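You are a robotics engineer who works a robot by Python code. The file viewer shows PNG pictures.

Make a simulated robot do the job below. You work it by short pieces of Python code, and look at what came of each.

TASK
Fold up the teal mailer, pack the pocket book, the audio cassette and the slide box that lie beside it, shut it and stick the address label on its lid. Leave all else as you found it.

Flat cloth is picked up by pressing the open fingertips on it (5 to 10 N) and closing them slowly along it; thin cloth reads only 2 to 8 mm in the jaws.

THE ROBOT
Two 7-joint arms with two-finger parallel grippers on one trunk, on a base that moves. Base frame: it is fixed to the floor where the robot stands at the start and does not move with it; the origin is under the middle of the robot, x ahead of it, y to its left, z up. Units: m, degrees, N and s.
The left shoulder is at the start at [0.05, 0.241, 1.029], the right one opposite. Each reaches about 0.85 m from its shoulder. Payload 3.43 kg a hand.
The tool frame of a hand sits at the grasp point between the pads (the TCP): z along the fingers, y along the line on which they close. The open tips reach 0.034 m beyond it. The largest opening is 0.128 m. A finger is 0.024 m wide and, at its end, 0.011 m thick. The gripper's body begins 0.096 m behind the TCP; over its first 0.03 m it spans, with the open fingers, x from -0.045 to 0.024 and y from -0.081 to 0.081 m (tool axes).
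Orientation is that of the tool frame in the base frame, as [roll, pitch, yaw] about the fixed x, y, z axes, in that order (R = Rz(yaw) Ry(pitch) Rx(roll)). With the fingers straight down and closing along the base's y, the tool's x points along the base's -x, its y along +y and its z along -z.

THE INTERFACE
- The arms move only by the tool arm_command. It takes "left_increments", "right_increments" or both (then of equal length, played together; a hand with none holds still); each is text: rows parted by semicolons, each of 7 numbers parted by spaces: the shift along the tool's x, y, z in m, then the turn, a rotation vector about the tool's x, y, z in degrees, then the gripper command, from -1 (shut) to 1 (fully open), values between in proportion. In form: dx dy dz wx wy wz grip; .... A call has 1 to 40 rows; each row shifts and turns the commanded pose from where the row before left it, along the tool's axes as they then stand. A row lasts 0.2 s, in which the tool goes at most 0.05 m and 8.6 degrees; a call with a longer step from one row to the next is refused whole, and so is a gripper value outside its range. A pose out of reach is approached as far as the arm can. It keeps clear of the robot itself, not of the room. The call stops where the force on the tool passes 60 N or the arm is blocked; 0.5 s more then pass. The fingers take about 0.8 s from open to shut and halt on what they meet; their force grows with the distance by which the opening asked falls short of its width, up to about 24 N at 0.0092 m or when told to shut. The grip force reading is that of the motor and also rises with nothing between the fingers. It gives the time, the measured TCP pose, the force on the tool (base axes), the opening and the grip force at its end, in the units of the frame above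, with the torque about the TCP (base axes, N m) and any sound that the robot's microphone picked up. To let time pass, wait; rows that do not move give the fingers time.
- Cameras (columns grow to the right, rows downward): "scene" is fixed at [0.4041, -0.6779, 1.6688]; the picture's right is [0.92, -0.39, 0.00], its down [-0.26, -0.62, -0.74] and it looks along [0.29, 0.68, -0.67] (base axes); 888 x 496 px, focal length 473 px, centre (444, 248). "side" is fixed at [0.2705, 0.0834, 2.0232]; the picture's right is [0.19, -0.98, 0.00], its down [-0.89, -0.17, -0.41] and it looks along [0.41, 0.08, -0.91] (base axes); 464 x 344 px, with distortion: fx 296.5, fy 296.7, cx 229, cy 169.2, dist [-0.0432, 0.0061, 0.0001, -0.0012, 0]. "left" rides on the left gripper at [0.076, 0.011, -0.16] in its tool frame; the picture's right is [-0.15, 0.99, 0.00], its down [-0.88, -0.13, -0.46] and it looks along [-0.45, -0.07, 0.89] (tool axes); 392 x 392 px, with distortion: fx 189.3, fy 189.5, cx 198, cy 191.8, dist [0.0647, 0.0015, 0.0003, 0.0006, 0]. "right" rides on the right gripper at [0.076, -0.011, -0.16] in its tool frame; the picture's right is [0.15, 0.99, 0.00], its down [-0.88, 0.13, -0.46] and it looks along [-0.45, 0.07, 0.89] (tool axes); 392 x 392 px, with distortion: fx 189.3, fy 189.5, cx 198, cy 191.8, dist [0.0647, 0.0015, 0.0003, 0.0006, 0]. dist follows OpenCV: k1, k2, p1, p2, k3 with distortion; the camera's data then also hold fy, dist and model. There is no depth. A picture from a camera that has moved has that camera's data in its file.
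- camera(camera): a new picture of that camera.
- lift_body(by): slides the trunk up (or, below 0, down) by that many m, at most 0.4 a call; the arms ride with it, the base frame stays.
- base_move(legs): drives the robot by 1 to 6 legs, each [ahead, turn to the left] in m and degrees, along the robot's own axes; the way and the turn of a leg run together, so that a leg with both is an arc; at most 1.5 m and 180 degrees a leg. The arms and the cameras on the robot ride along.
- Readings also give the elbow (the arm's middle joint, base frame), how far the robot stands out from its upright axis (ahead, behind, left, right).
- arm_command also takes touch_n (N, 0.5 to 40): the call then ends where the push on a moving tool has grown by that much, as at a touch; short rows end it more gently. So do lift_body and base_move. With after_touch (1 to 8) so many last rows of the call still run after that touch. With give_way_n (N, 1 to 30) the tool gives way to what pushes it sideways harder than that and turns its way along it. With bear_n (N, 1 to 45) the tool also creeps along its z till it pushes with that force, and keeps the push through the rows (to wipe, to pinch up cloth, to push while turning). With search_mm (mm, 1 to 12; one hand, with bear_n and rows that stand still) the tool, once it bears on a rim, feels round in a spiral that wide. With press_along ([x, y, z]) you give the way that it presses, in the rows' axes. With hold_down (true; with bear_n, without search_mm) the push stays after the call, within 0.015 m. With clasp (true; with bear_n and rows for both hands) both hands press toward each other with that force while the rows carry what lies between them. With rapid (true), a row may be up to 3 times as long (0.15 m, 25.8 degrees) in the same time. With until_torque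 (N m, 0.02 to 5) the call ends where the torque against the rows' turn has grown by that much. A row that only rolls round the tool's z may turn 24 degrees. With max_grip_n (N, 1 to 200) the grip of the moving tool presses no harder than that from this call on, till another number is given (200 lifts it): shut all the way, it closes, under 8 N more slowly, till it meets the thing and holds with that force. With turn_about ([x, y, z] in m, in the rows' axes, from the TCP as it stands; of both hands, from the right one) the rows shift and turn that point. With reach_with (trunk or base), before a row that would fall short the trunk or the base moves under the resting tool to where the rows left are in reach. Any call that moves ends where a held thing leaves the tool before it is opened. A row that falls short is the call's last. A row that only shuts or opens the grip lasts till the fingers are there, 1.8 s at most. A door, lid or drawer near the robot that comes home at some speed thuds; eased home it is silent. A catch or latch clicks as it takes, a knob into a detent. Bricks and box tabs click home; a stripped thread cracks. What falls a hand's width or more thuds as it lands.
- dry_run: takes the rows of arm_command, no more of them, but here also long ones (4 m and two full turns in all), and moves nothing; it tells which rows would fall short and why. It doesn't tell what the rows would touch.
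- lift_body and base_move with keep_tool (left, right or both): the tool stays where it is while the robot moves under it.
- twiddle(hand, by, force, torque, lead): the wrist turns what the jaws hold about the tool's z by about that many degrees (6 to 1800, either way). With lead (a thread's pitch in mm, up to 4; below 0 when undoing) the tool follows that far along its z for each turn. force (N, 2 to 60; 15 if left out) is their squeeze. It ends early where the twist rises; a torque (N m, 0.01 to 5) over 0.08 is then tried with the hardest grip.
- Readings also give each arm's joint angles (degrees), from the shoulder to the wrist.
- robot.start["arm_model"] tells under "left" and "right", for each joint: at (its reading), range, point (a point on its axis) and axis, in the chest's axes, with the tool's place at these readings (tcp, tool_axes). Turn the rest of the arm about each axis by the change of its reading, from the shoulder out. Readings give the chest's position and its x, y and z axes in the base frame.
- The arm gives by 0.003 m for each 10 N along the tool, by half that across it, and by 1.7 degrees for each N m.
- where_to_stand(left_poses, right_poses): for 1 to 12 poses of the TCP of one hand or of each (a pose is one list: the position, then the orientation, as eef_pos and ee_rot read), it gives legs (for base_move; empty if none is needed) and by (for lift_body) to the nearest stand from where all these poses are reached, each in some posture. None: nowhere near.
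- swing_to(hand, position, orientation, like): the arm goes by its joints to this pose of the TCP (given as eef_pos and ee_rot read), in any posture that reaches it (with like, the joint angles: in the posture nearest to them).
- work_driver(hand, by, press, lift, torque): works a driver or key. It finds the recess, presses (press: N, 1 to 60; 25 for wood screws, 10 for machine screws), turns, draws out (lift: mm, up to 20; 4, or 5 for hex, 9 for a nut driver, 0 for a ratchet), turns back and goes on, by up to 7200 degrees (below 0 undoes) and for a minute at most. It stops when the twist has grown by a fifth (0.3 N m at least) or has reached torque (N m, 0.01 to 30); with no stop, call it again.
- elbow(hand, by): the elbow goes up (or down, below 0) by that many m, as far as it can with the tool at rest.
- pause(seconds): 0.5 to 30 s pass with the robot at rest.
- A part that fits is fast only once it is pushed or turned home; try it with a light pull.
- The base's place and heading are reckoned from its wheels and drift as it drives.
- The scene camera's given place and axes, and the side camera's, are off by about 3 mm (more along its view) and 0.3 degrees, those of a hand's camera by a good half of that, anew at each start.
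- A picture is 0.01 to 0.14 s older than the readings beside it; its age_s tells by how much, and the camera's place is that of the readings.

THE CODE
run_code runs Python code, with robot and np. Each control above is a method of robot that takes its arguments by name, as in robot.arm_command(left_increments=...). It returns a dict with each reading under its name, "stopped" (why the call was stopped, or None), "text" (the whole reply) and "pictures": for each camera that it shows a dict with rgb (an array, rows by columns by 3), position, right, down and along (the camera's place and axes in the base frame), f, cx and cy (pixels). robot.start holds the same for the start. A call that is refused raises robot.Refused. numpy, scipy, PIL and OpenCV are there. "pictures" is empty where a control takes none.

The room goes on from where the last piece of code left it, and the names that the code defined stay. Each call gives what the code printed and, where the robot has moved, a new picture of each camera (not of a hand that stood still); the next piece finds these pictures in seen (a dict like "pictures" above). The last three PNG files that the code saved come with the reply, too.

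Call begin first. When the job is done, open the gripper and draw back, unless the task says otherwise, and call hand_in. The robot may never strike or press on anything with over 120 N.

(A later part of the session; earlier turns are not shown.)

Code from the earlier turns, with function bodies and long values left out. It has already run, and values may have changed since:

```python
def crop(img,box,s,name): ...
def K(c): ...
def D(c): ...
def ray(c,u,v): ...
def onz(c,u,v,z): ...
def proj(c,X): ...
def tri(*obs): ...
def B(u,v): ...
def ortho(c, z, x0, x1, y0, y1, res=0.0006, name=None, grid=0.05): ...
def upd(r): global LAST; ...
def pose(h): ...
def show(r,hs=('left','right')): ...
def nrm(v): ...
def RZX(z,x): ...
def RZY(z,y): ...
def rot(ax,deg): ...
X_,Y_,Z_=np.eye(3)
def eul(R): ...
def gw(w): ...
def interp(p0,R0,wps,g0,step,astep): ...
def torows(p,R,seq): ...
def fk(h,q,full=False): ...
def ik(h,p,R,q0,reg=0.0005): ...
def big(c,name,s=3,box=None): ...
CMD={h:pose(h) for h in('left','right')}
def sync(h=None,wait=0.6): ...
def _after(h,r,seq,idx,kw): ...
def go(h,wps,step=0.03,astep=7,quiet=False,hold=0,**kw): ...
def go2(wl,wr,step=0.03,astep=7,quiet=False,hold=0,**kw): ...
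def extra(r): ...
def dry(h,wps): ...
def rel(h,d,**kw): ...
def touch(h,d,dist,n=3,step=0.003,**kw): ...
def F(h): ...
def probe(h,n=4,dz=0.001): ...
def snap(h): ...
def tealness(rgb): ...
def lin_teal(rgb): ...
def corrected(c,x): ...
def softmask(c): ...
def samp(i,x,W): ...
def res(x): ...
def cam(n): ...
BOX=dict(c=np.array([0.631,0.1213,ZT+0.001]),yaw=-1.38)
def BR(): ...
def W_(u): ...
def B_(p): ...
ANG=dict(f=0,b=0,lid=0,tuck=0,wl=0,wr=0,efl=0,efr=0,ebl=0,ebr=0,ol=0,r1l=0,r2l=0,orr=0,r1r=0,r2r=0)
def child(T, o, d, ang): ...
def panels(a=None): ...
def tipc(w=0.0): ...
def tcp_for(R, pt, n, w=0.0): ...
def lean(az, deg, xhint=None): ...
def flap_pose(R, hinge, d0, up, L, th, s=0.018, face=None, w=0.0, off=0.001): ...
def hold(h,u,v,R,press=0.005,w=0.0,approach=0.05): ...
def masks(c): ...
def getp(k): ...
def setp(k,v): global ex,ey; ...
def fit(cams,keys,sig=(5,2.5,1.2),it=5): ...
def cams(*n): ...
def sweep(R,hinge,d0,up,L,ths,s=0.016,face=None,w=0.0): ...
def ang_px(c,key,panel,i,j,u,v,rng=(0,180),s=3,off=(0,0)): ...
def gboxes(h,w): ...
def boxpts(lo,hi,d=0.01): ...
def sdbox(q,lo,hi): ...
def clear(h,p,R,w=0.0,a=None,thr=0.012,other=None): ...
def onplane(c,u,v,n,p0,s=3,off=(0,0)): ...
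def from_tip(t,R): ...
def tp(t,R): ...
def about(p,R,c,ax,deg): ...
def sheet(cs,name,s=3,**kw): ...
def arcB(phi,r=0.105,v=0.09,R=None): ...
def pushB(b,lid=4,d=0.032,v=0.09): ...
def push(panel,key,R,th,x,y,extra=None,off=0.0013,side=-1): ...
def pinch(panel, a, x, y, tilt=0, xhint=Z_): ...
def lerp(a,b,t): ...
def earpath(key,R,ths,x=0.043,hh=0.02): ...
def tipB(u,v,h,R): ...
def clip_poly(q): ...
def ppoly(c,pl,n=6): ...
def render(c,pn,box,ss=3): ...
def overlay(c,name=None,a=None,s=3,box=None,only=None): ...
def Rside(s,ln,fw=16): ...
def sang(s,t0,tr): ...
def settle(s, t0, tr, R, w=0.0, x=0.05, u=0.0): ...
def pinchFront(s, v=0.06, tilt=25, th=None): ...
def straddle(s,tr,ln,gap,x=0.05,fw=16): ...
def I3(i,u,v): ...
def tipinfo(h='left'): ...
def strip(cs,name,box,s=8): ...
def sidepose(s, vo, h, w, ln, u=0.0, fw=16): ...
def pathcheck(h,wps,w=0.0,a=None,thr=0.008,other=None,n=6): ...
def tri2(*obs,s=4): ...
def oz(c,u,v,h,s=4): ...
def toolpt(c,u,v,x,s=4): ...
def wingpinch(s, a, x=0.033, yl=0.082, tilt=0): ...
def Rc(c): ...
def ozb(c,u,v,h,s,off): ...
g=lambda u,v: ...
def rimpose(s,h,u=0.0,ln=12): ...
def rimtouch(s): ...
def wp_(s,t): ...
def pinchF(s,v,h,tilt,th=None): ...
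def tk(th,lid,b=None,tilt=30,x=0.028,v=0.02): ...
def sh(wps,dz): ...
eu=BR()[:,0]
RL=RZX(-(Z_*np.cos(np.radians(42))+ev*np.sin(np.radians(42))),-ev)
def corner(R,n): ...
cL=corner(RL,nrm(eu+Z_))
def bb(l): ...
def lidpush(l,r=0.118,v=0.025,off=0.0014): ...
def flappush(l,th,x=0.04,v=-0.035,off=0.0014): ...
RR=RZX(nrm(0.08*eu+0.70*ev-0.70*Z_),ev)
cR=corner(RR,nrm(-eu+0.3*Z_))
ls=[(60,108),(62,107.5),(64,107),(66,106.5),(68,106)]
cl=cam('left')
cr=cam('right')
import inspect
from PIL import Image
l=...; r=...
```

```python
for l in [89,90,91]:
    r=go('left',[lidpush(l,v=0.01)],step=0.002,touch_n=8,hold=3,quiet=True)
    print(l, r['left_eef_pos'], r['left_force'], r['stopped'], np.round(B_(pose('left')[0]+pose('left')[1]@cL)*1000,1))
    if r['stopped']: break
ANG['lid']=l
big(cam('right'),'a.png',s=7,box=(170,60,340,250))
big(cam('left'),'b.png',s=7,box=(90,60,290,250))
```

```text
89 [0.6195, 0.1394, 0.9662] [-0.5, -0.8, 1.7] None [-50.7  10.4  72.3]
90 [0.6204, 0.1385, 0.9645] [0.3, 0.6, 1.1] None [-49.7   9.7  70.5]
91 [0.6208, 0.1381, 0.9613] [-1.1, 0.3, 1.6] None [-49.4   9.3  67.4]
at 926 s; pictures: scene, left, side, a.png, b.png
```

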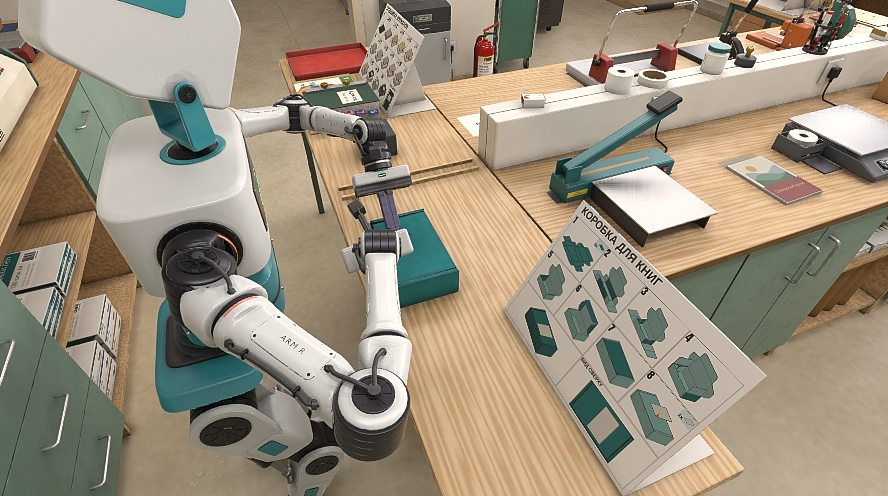

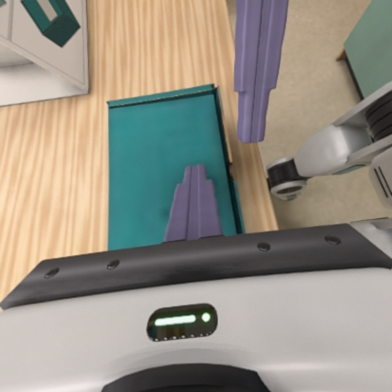

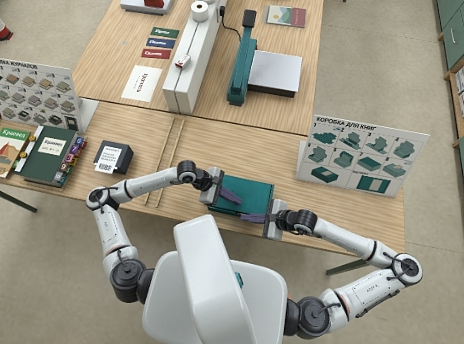

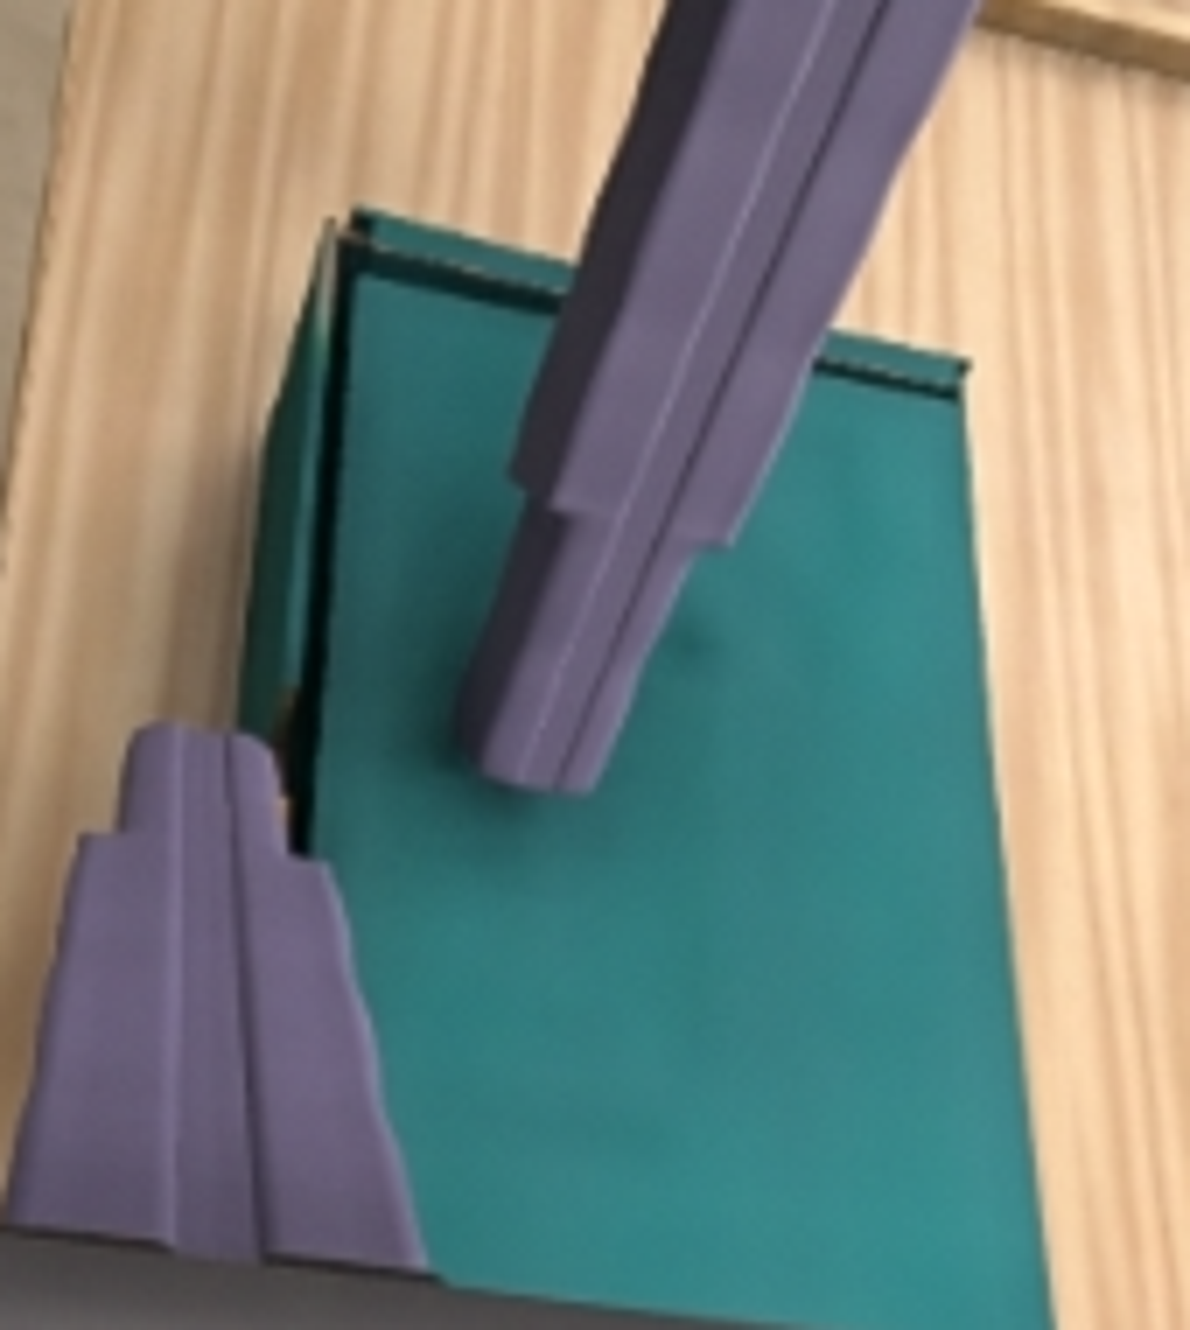

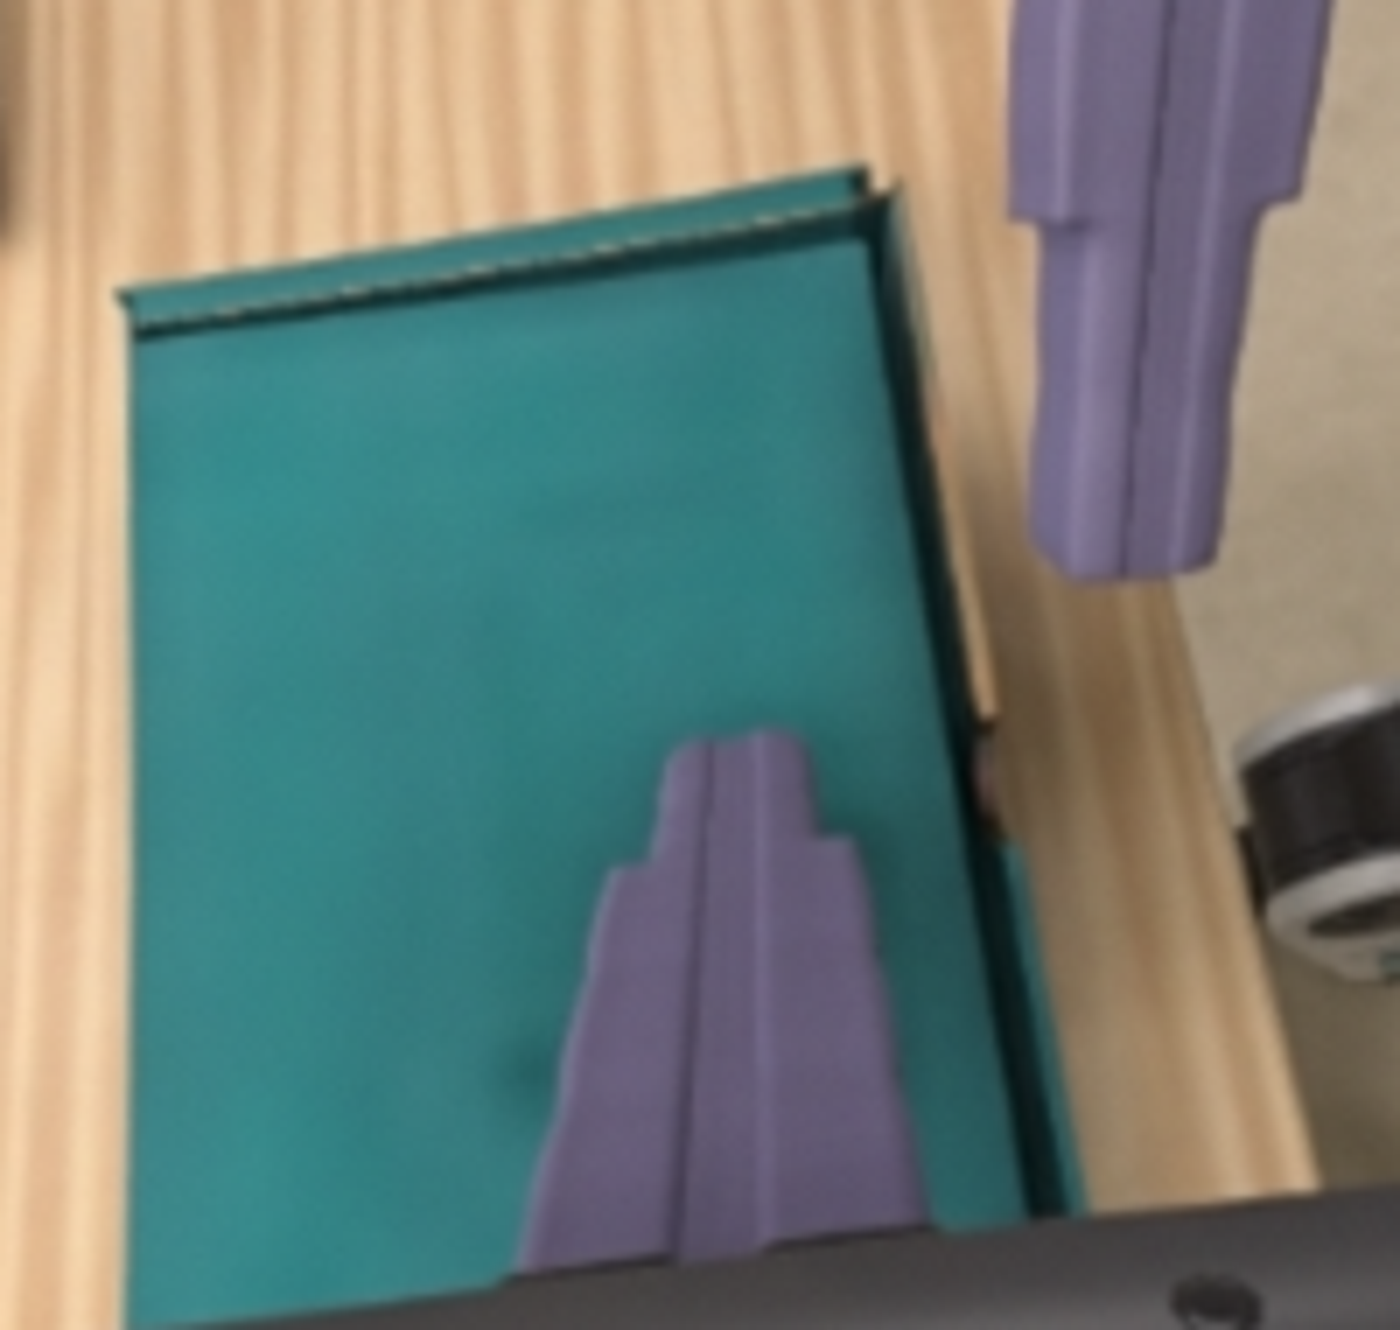

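```python
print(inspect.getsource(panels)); print(D)
pn=panels(dict(lid=91))
for k in ['wl','wr','tuck','lid','f']:
    print(k, np.round(np.array([B_(p) for p in pn[k]])*1000,1).tolist())
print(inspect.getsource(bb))
r=upd(robot.pause(seconds=3)); show(r)
```

```text
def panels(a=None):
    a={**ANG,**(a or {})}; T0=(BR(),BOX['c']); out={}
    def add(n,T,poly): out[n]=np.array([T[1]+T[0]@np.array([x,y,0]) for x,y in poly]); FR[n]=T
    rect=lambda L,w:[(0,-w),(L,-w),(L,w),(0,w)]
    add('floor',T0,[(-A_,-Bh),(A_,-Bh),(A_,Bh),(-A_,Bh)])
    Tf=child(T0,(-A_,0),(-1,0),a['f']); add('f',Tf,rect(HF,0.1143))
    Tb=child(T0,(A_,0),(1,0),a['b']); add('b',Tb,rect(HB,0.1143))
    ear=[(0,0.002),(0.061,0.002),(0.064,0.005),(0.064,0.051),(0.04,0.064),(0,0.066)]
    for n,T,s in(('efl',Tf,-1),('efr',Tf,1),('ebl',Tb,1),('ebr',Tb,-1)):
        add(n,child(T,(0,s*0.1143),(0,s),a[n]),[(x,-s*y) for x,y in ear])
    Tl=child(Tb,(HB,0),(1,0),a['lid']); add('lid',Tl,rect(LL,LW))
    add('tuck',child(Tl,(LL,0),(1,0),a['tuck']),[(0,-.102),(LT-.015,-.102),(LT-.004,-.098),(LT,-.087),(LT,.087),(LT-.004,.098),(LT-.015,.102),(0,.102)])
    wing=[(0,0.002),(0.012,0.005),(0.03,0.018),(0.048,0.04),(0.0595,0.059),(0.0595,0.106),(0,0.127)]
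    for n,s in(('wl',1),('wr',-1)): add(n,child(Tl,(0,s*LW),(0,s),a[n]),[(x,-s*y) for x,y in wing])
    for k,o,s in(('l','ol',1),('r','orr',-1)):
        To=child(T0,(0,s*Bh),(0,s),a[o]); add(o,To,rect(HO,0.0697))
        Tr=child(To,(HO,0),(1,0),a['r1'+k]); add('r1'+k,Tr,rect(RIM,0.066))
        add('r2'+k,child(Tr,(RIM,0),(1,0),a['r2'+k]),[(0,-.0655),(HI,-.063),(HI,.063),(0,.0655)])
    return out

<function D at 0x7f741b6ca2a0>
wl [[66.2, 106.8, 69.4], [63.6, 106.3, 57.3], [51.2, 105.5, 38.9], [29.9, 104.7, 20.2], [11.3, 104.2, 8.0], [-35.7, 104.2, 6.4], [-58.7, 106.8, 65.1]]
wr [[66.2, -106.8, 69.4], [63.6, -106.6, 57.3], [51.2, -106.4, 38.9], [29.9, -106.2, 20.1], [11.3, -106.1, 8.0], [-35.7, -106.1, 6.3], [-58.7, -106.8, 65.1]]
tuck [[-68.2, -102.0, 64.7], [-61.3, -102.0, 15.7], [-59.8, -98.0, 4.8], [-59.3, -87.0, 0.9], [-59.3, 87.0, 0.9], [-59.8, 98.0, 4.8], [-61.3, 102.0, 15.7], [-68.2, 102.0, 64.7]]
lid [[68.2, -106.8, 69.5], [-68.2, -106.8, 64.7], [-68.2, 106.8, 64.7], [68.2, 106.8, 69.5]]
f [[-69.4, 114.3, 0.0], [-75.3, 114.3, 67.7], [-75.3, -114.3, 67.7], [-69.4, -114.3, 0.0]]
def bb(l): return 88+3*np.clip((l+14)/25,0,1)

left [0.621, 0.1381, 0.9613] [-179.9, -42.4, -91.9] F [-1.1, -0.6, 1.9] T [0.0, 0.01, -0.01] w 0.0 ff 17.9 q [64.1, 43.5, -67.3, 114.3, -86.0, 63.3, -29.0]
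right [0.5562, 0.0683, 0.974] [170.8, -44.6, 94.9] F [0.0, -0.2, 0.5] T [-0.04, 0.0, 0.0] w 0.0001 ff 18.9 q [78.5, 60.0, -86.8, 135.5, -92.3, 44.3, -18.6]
at 929 s; pictures: scene, side
```

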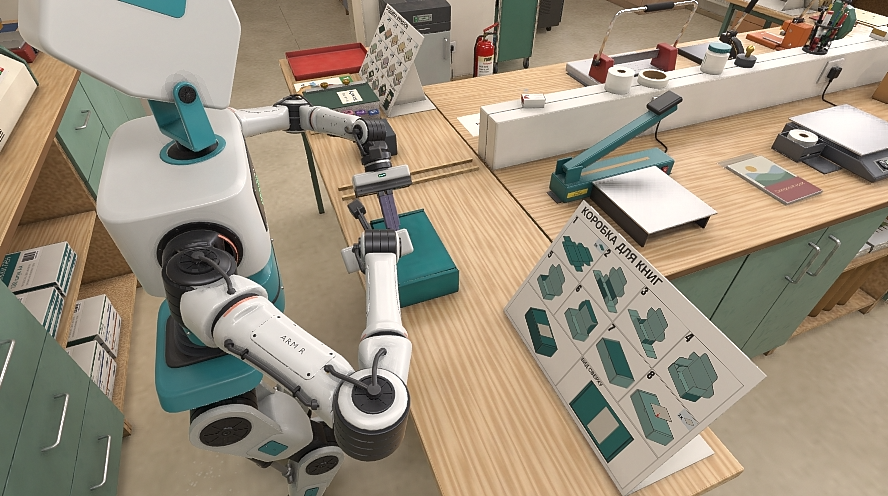

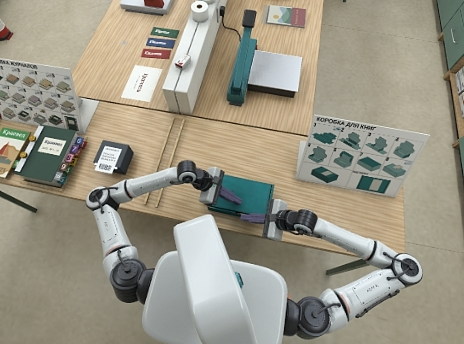

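```python
for i in range(3):
    r=touch('left',[0,0,-1],0.0013,n=4,step=0.0007,hold=4,quiet=True)
    print(r['left_eef_pos'], r['left_force'], r['stopped'], np.round(B_(pose('left')[0]+pose('left')[1]@cL)*1000,1))
    if r['stopped'] or r['left_force'][2]>5: break
big(cam('right'),'a.png',s=7,box=(170,60,340,250))
```

```text
[0.6209, 0.1381, 0.9612] [0.0, 0.6, 2.2] None [-49.2   9.2  67.2]
[0.6208, 0.1382, 0.9611] [0.8, -0.1, 4.2] None [-49.1   9.2  67.1]
left [0.6207, 0.1382, 0.9613] [-179.5, -42.5, -92.2] F [0.1, -0.7, 0.8] T [0.01, -0.03, -0.01] w 0.0 ff 17.9 q [63.8, 43.8, -67.2, 114.8, -86.4, 62.8, -28.9]
STOPPED stopped in row 3 (left hand): the force on the tool changed by as much as was asked; the commanded pose now lies on the row's line, as far along as the tool got
[0.6207, 0.1382, 0.9613] [0.1, -0.7, 0.8] stopped in row 3 (left hand): the force on the tool changed by as much as was asked; the commanded pose now lies on the row's line, as far along as the tool got [-49.3   9.2  67.4]
at 932 s; pictures: scene, side, a.png
```

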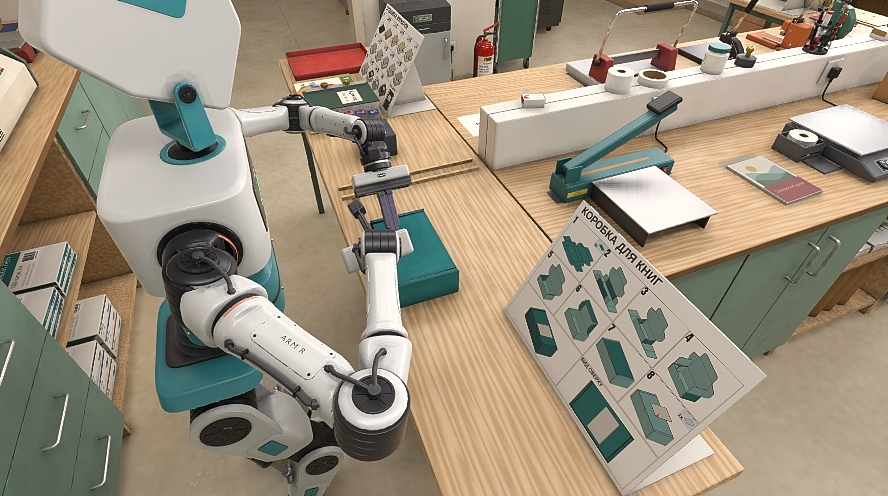

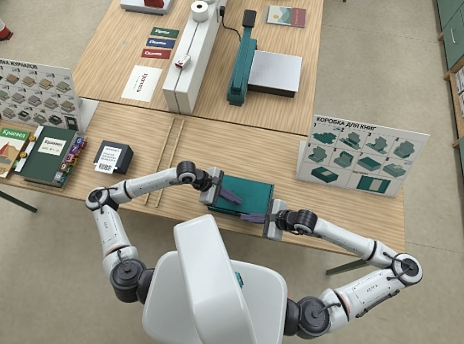

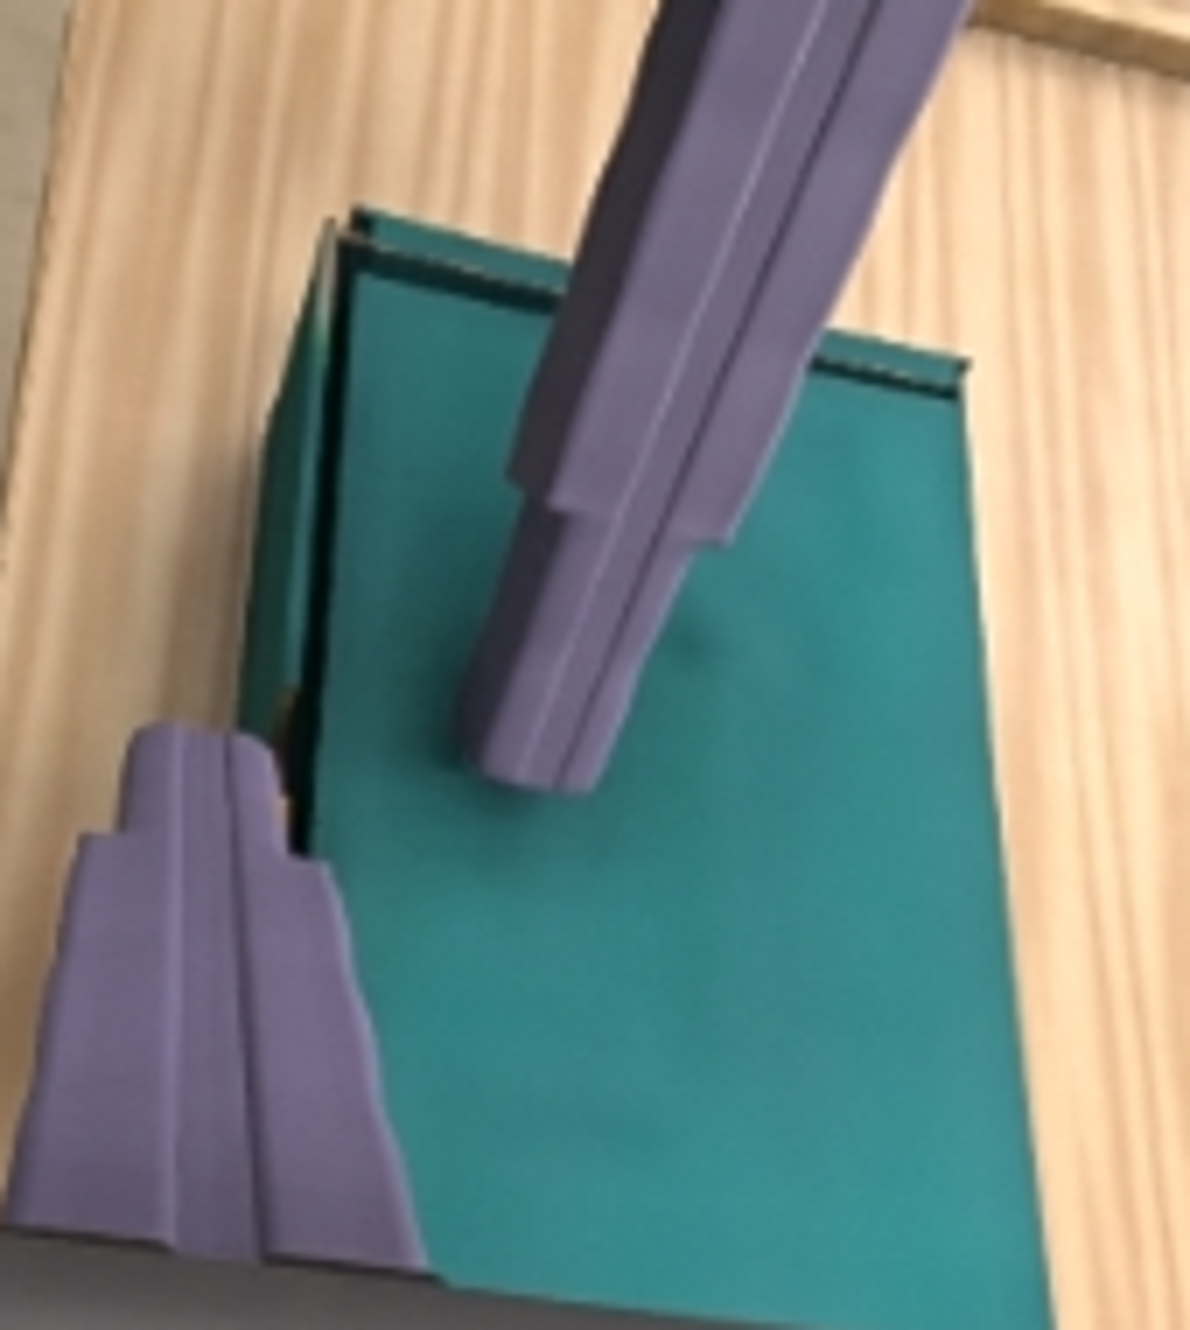

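```python
r=rel('left',[0,0,-0.002],step=0.001,hold=4,quiet=True); print(r['left_force'])
sync('right',0)
def fw(u,v=-0.04,h=0.053): return (W_([u,v,h])-RR@cR,RR)
wps=[fw(-0.092,h=0.075),fw(-0.085)]
print(pathcheck('right',wps) if False else '')
r=go('right',wps,step=0.01,touch_n=4,hold=2); print(np.round(B_(pose('right')[0]+pose('right')[1]@cR)*1000,1))
for u in [-0.077,-0.074,-0.072]:
    r=go('right',[fw(u)],step=0.002,touch_n=4,hold=4,quiet=True)
    print(u,np.round(B_(pose('right')[0]+pose('right')[1]@cR)*1000,1),r['right_force'],r['left_force'])
    if r['stopped']: break
big(cam('right'),'a.png',s=7,box=(150,60,340,250))
big(cam('left'),'b.png',s=7,box=(90,60,290,250))
```

```text
[-2.0, 1.2, 4.2]

right [0.5568, 0.0624, 0.9446] [170.8, -44.6, 95.0] F [-0.2, -0.1, 0.2] T [-0.02, -0.02, 0.0] w 0.0001 ff 19.3 q [74.2, 60.8, -89.0, 134.2, -95.8, 41.4, -21.5]
[-85.6 -38.8  52.8]
-0.077 [-78.2 -38.9  52.9] [-1.8, -0.5, -1.5] [-1.4, 1.1, 3.5]
-0.074 [-73.7 -38.3  53.5] [-2.6, -1.4, 1.9] [0.3, 0.4, 2.7]
-0.072 [-72.7 -40.   53.6] [-3.3, 0.4, 2.3] [0.3, 1.2, 4.5]
at 940 s; pictures: scene, right, side, a.png, b.png
```

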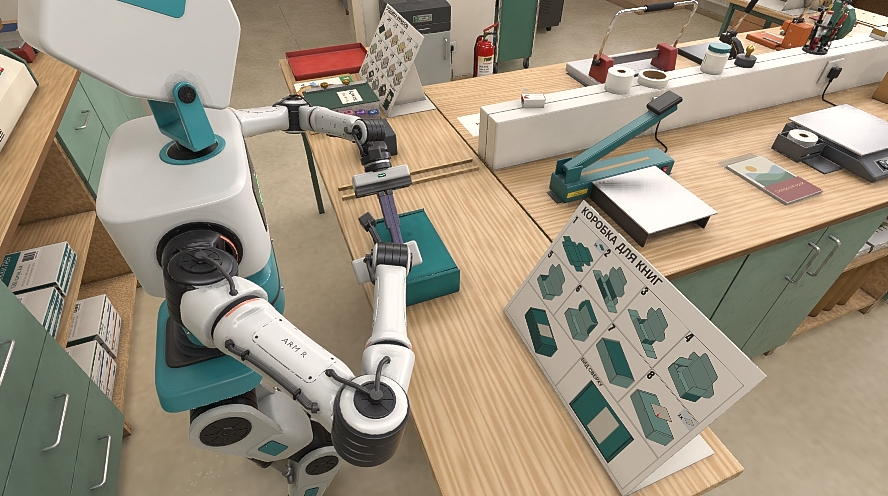

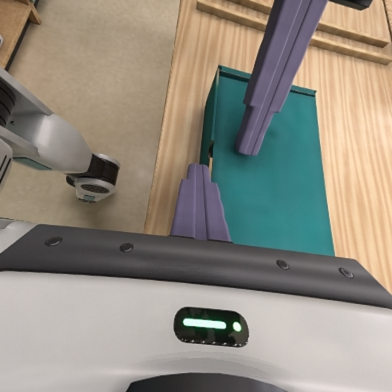

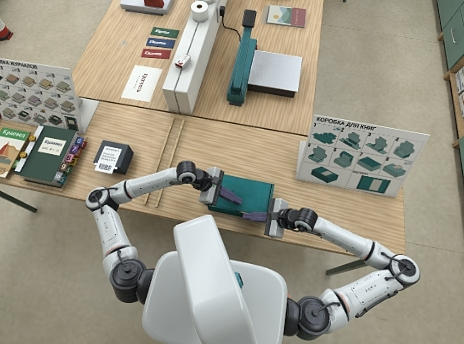

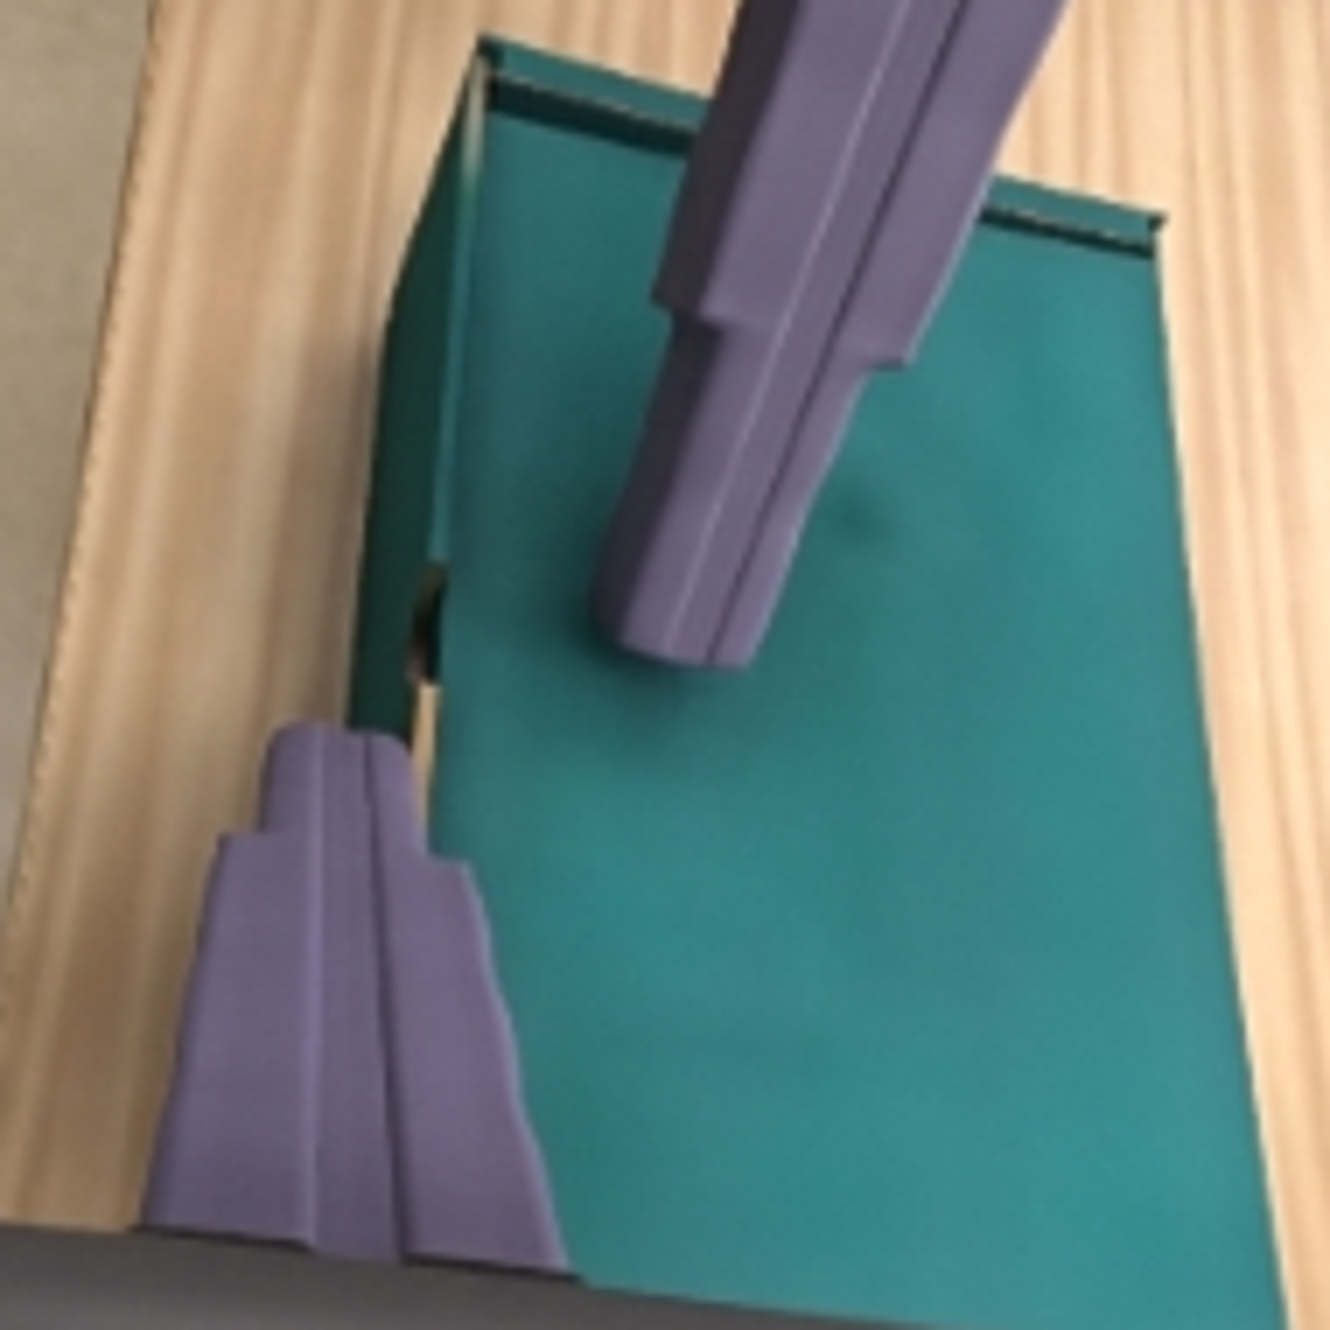

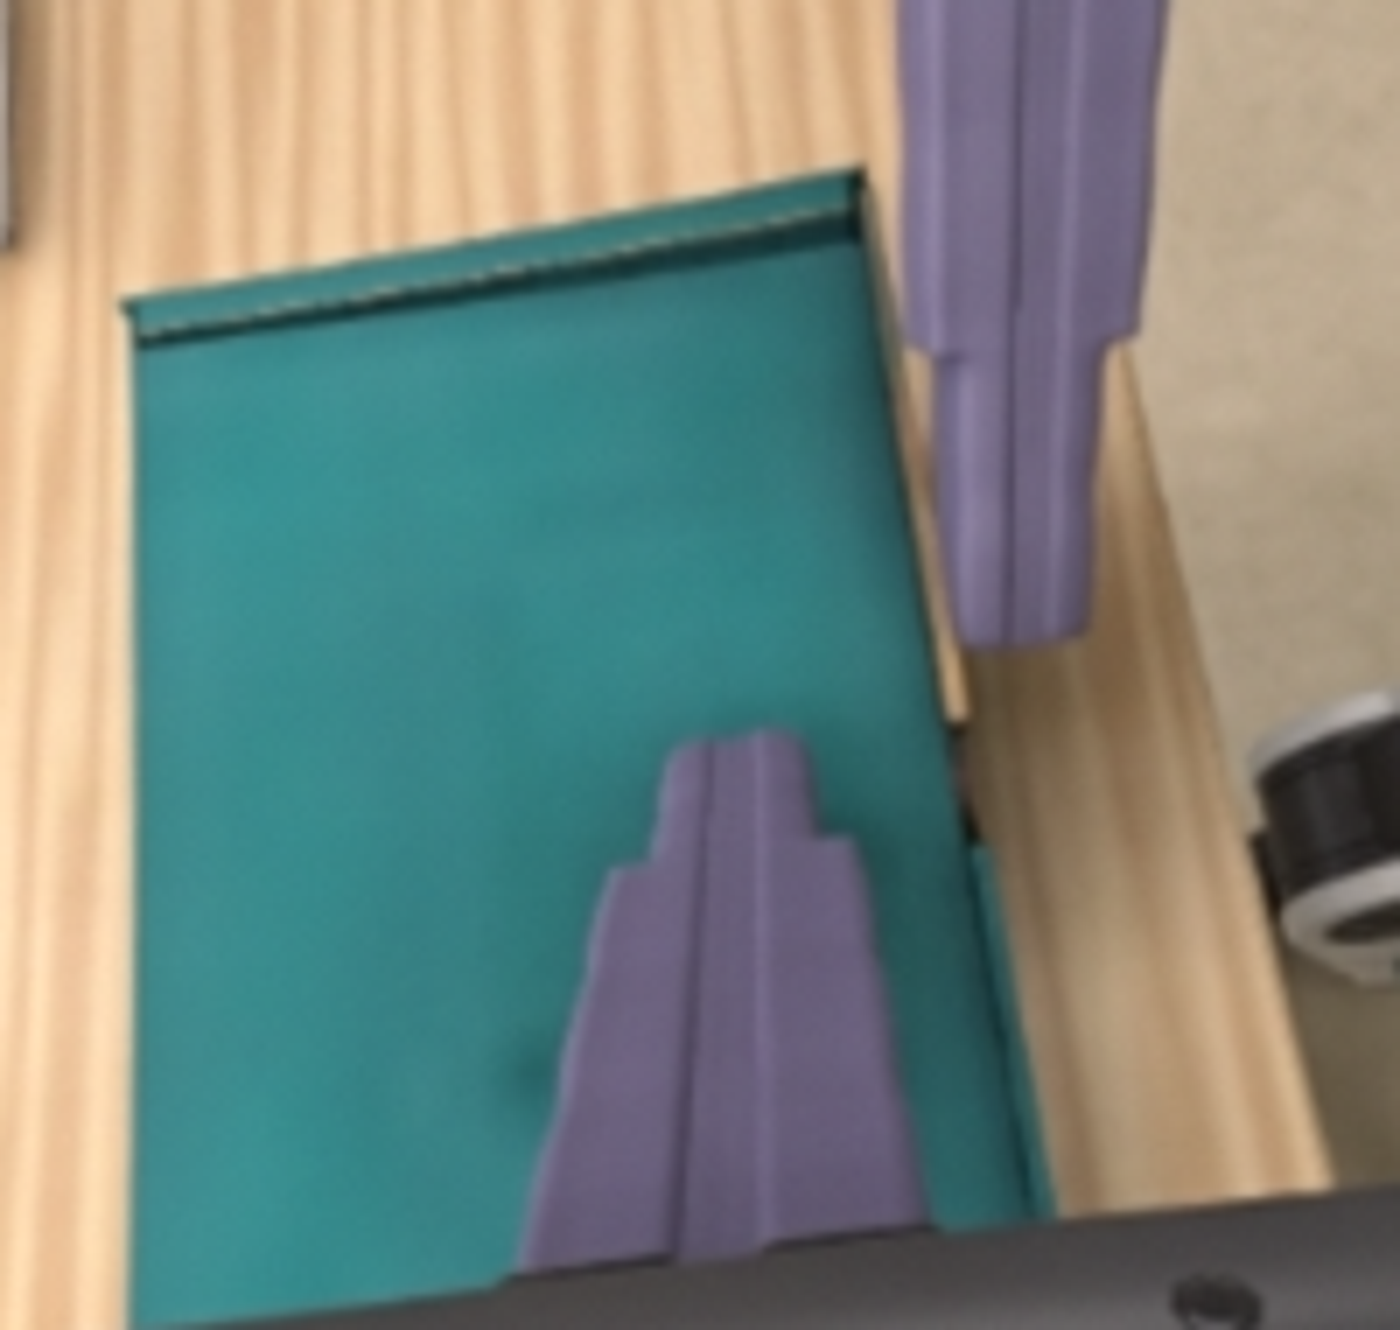

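```python
for i in range(3):
    r=upd(robot.pause(seconds=30)); print(r['left_force'],r['right_force']); extra(r)
r=rel('right',[-0.012,0,0],step=0.003,hold=2,quiet=True)
r=rel('right',[-0.01,-0.01,0.03],step=0.015,hold=2)
r=upd(robot.pause(seconds=3)); print(r['left_force'])
big(cam('right'),'a.png',s=7,box=(150,60,340,250))
big(cam('left'),'b.png',s=7,box=(90,60,290,250))
```

```text
[0.5, 0.3, 3.6] [-2.8, 0.9, 1.4]
[1.7, -0.1, 3.0] [-2.2, 0.4, 1.0]
[1.3, -1.1, 3.3] [-2.1, -0.4, 0.1]
right [0.5487, 0.0513, 0.9766] [170.6, -44.7, 95.0] F [0.7, -0.4, 0.0] T [0.0, 0.01, -0.02] w 0.0001 ff 19.5 q [77.1, 64.2, -85.2, 137.3, -89.8, 44.8, -22.0]
[0.4, 0.3, 2.8]
at 1035 s; pictures: scene, right, side, a.png, b.png
```

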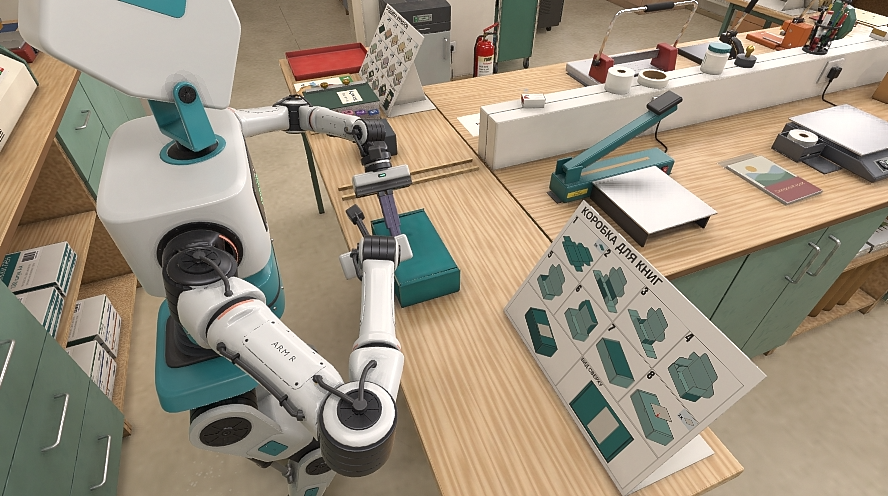

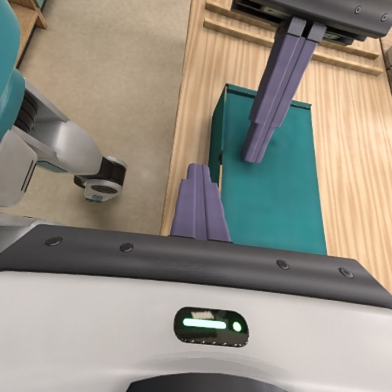

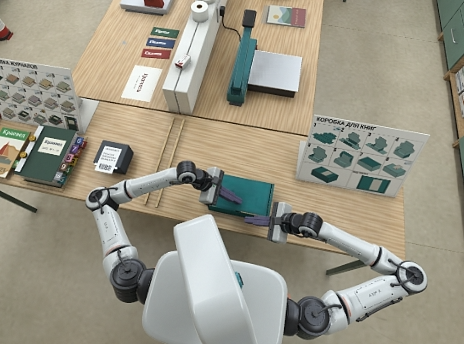

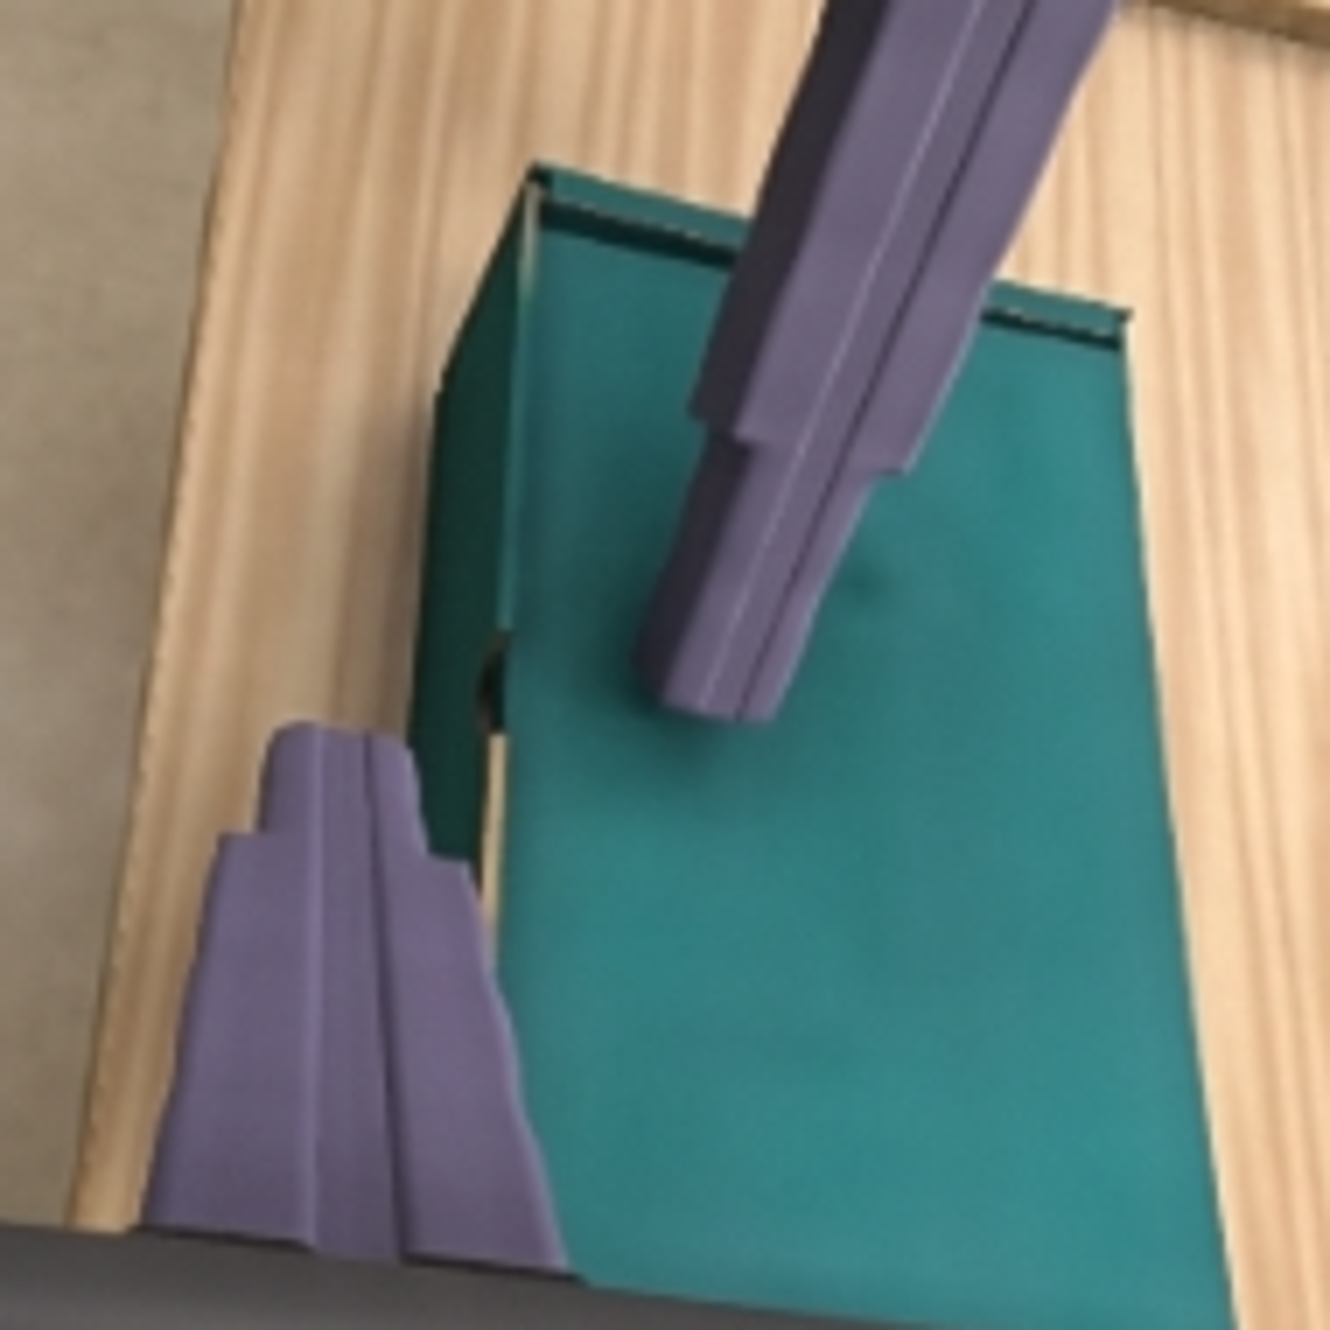

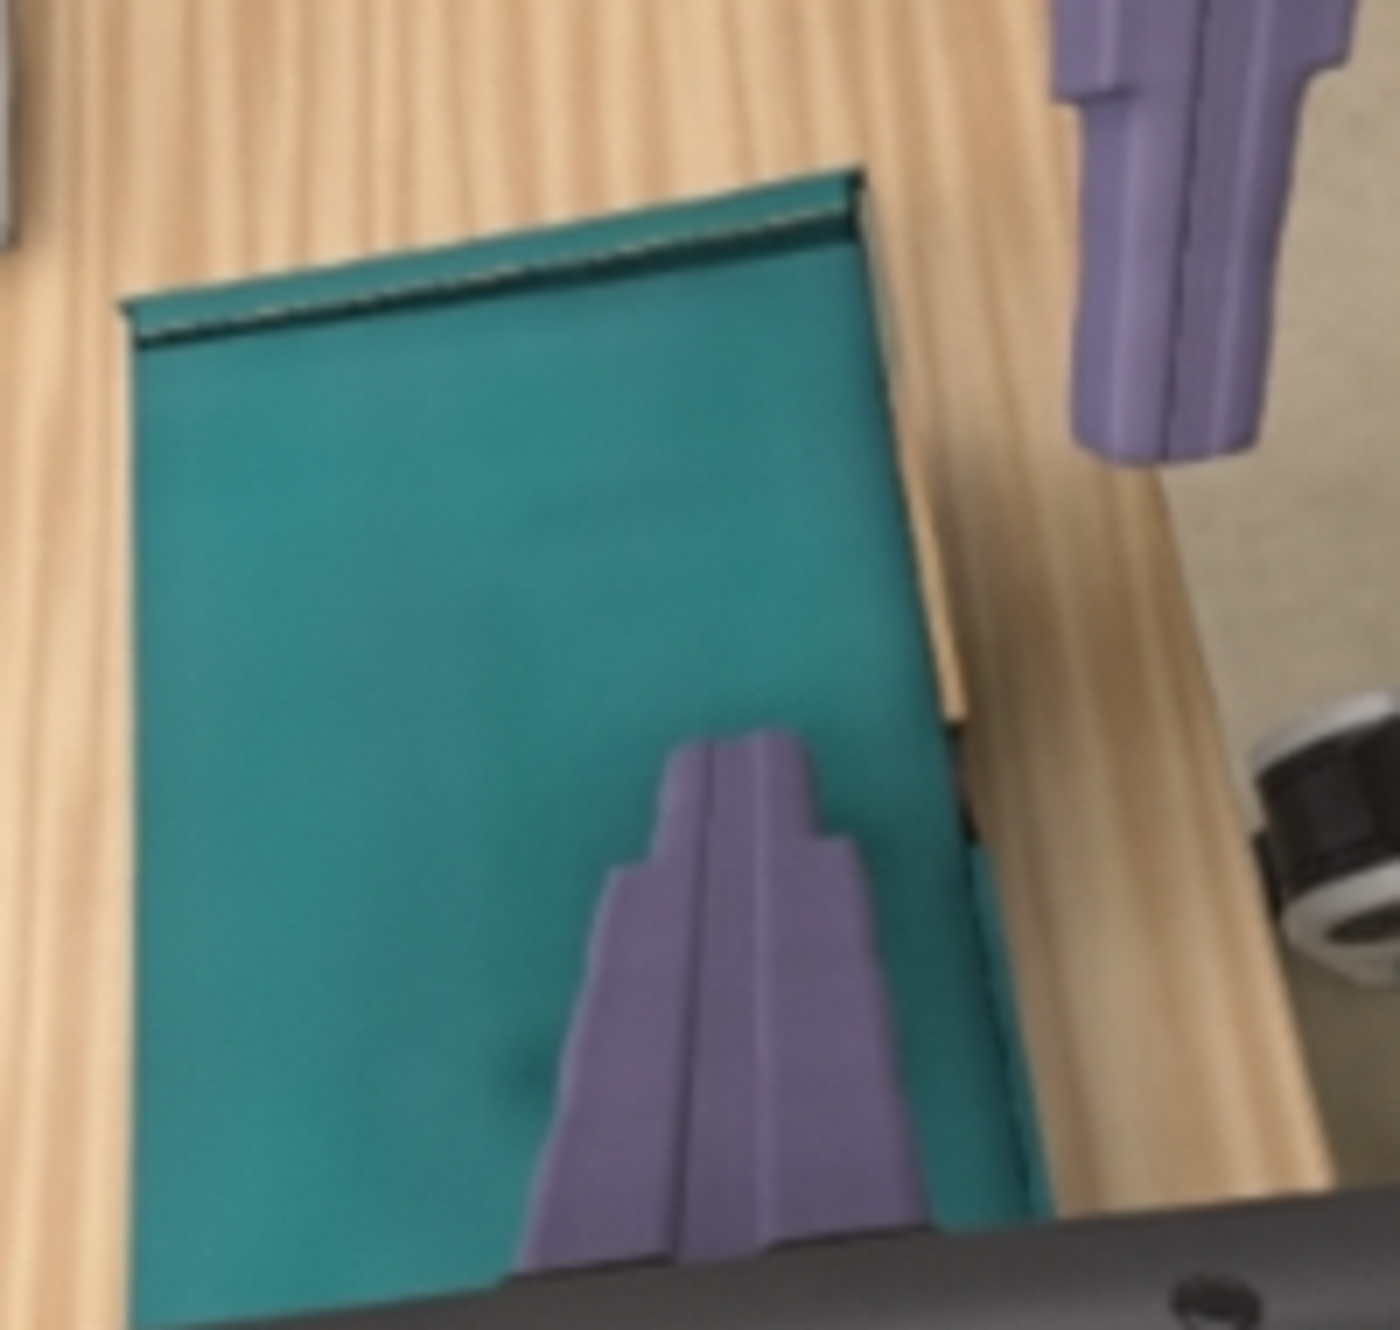

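```python
r=rel('left',[0,0,0.012],step=0.002,hold=2,quiet=True)
r=rel('left',[0,0.005,0.02],step=0.01,hold=2)
r=upd(robot.pause(seconds=10)); extra(r)
big(cam('right'),'a.png',s=7,box=(150,60,340,250))
overlay(cam('scene'),'b.png',only=[])
```

```text
left [0.6207, 0.1433, 0.9906] [-179.3, -42.5, -92.1] F [-0.3, 0.4, -0.2] T [-0.01, 0.0, 0.0] w 0.0 ff 17.3 q [66.7, 44.3, -65.0, 115.4, -83.4, 65.7, -27.5]
at 1048 s; pictures: scene, left, side, a.png, b.png
```

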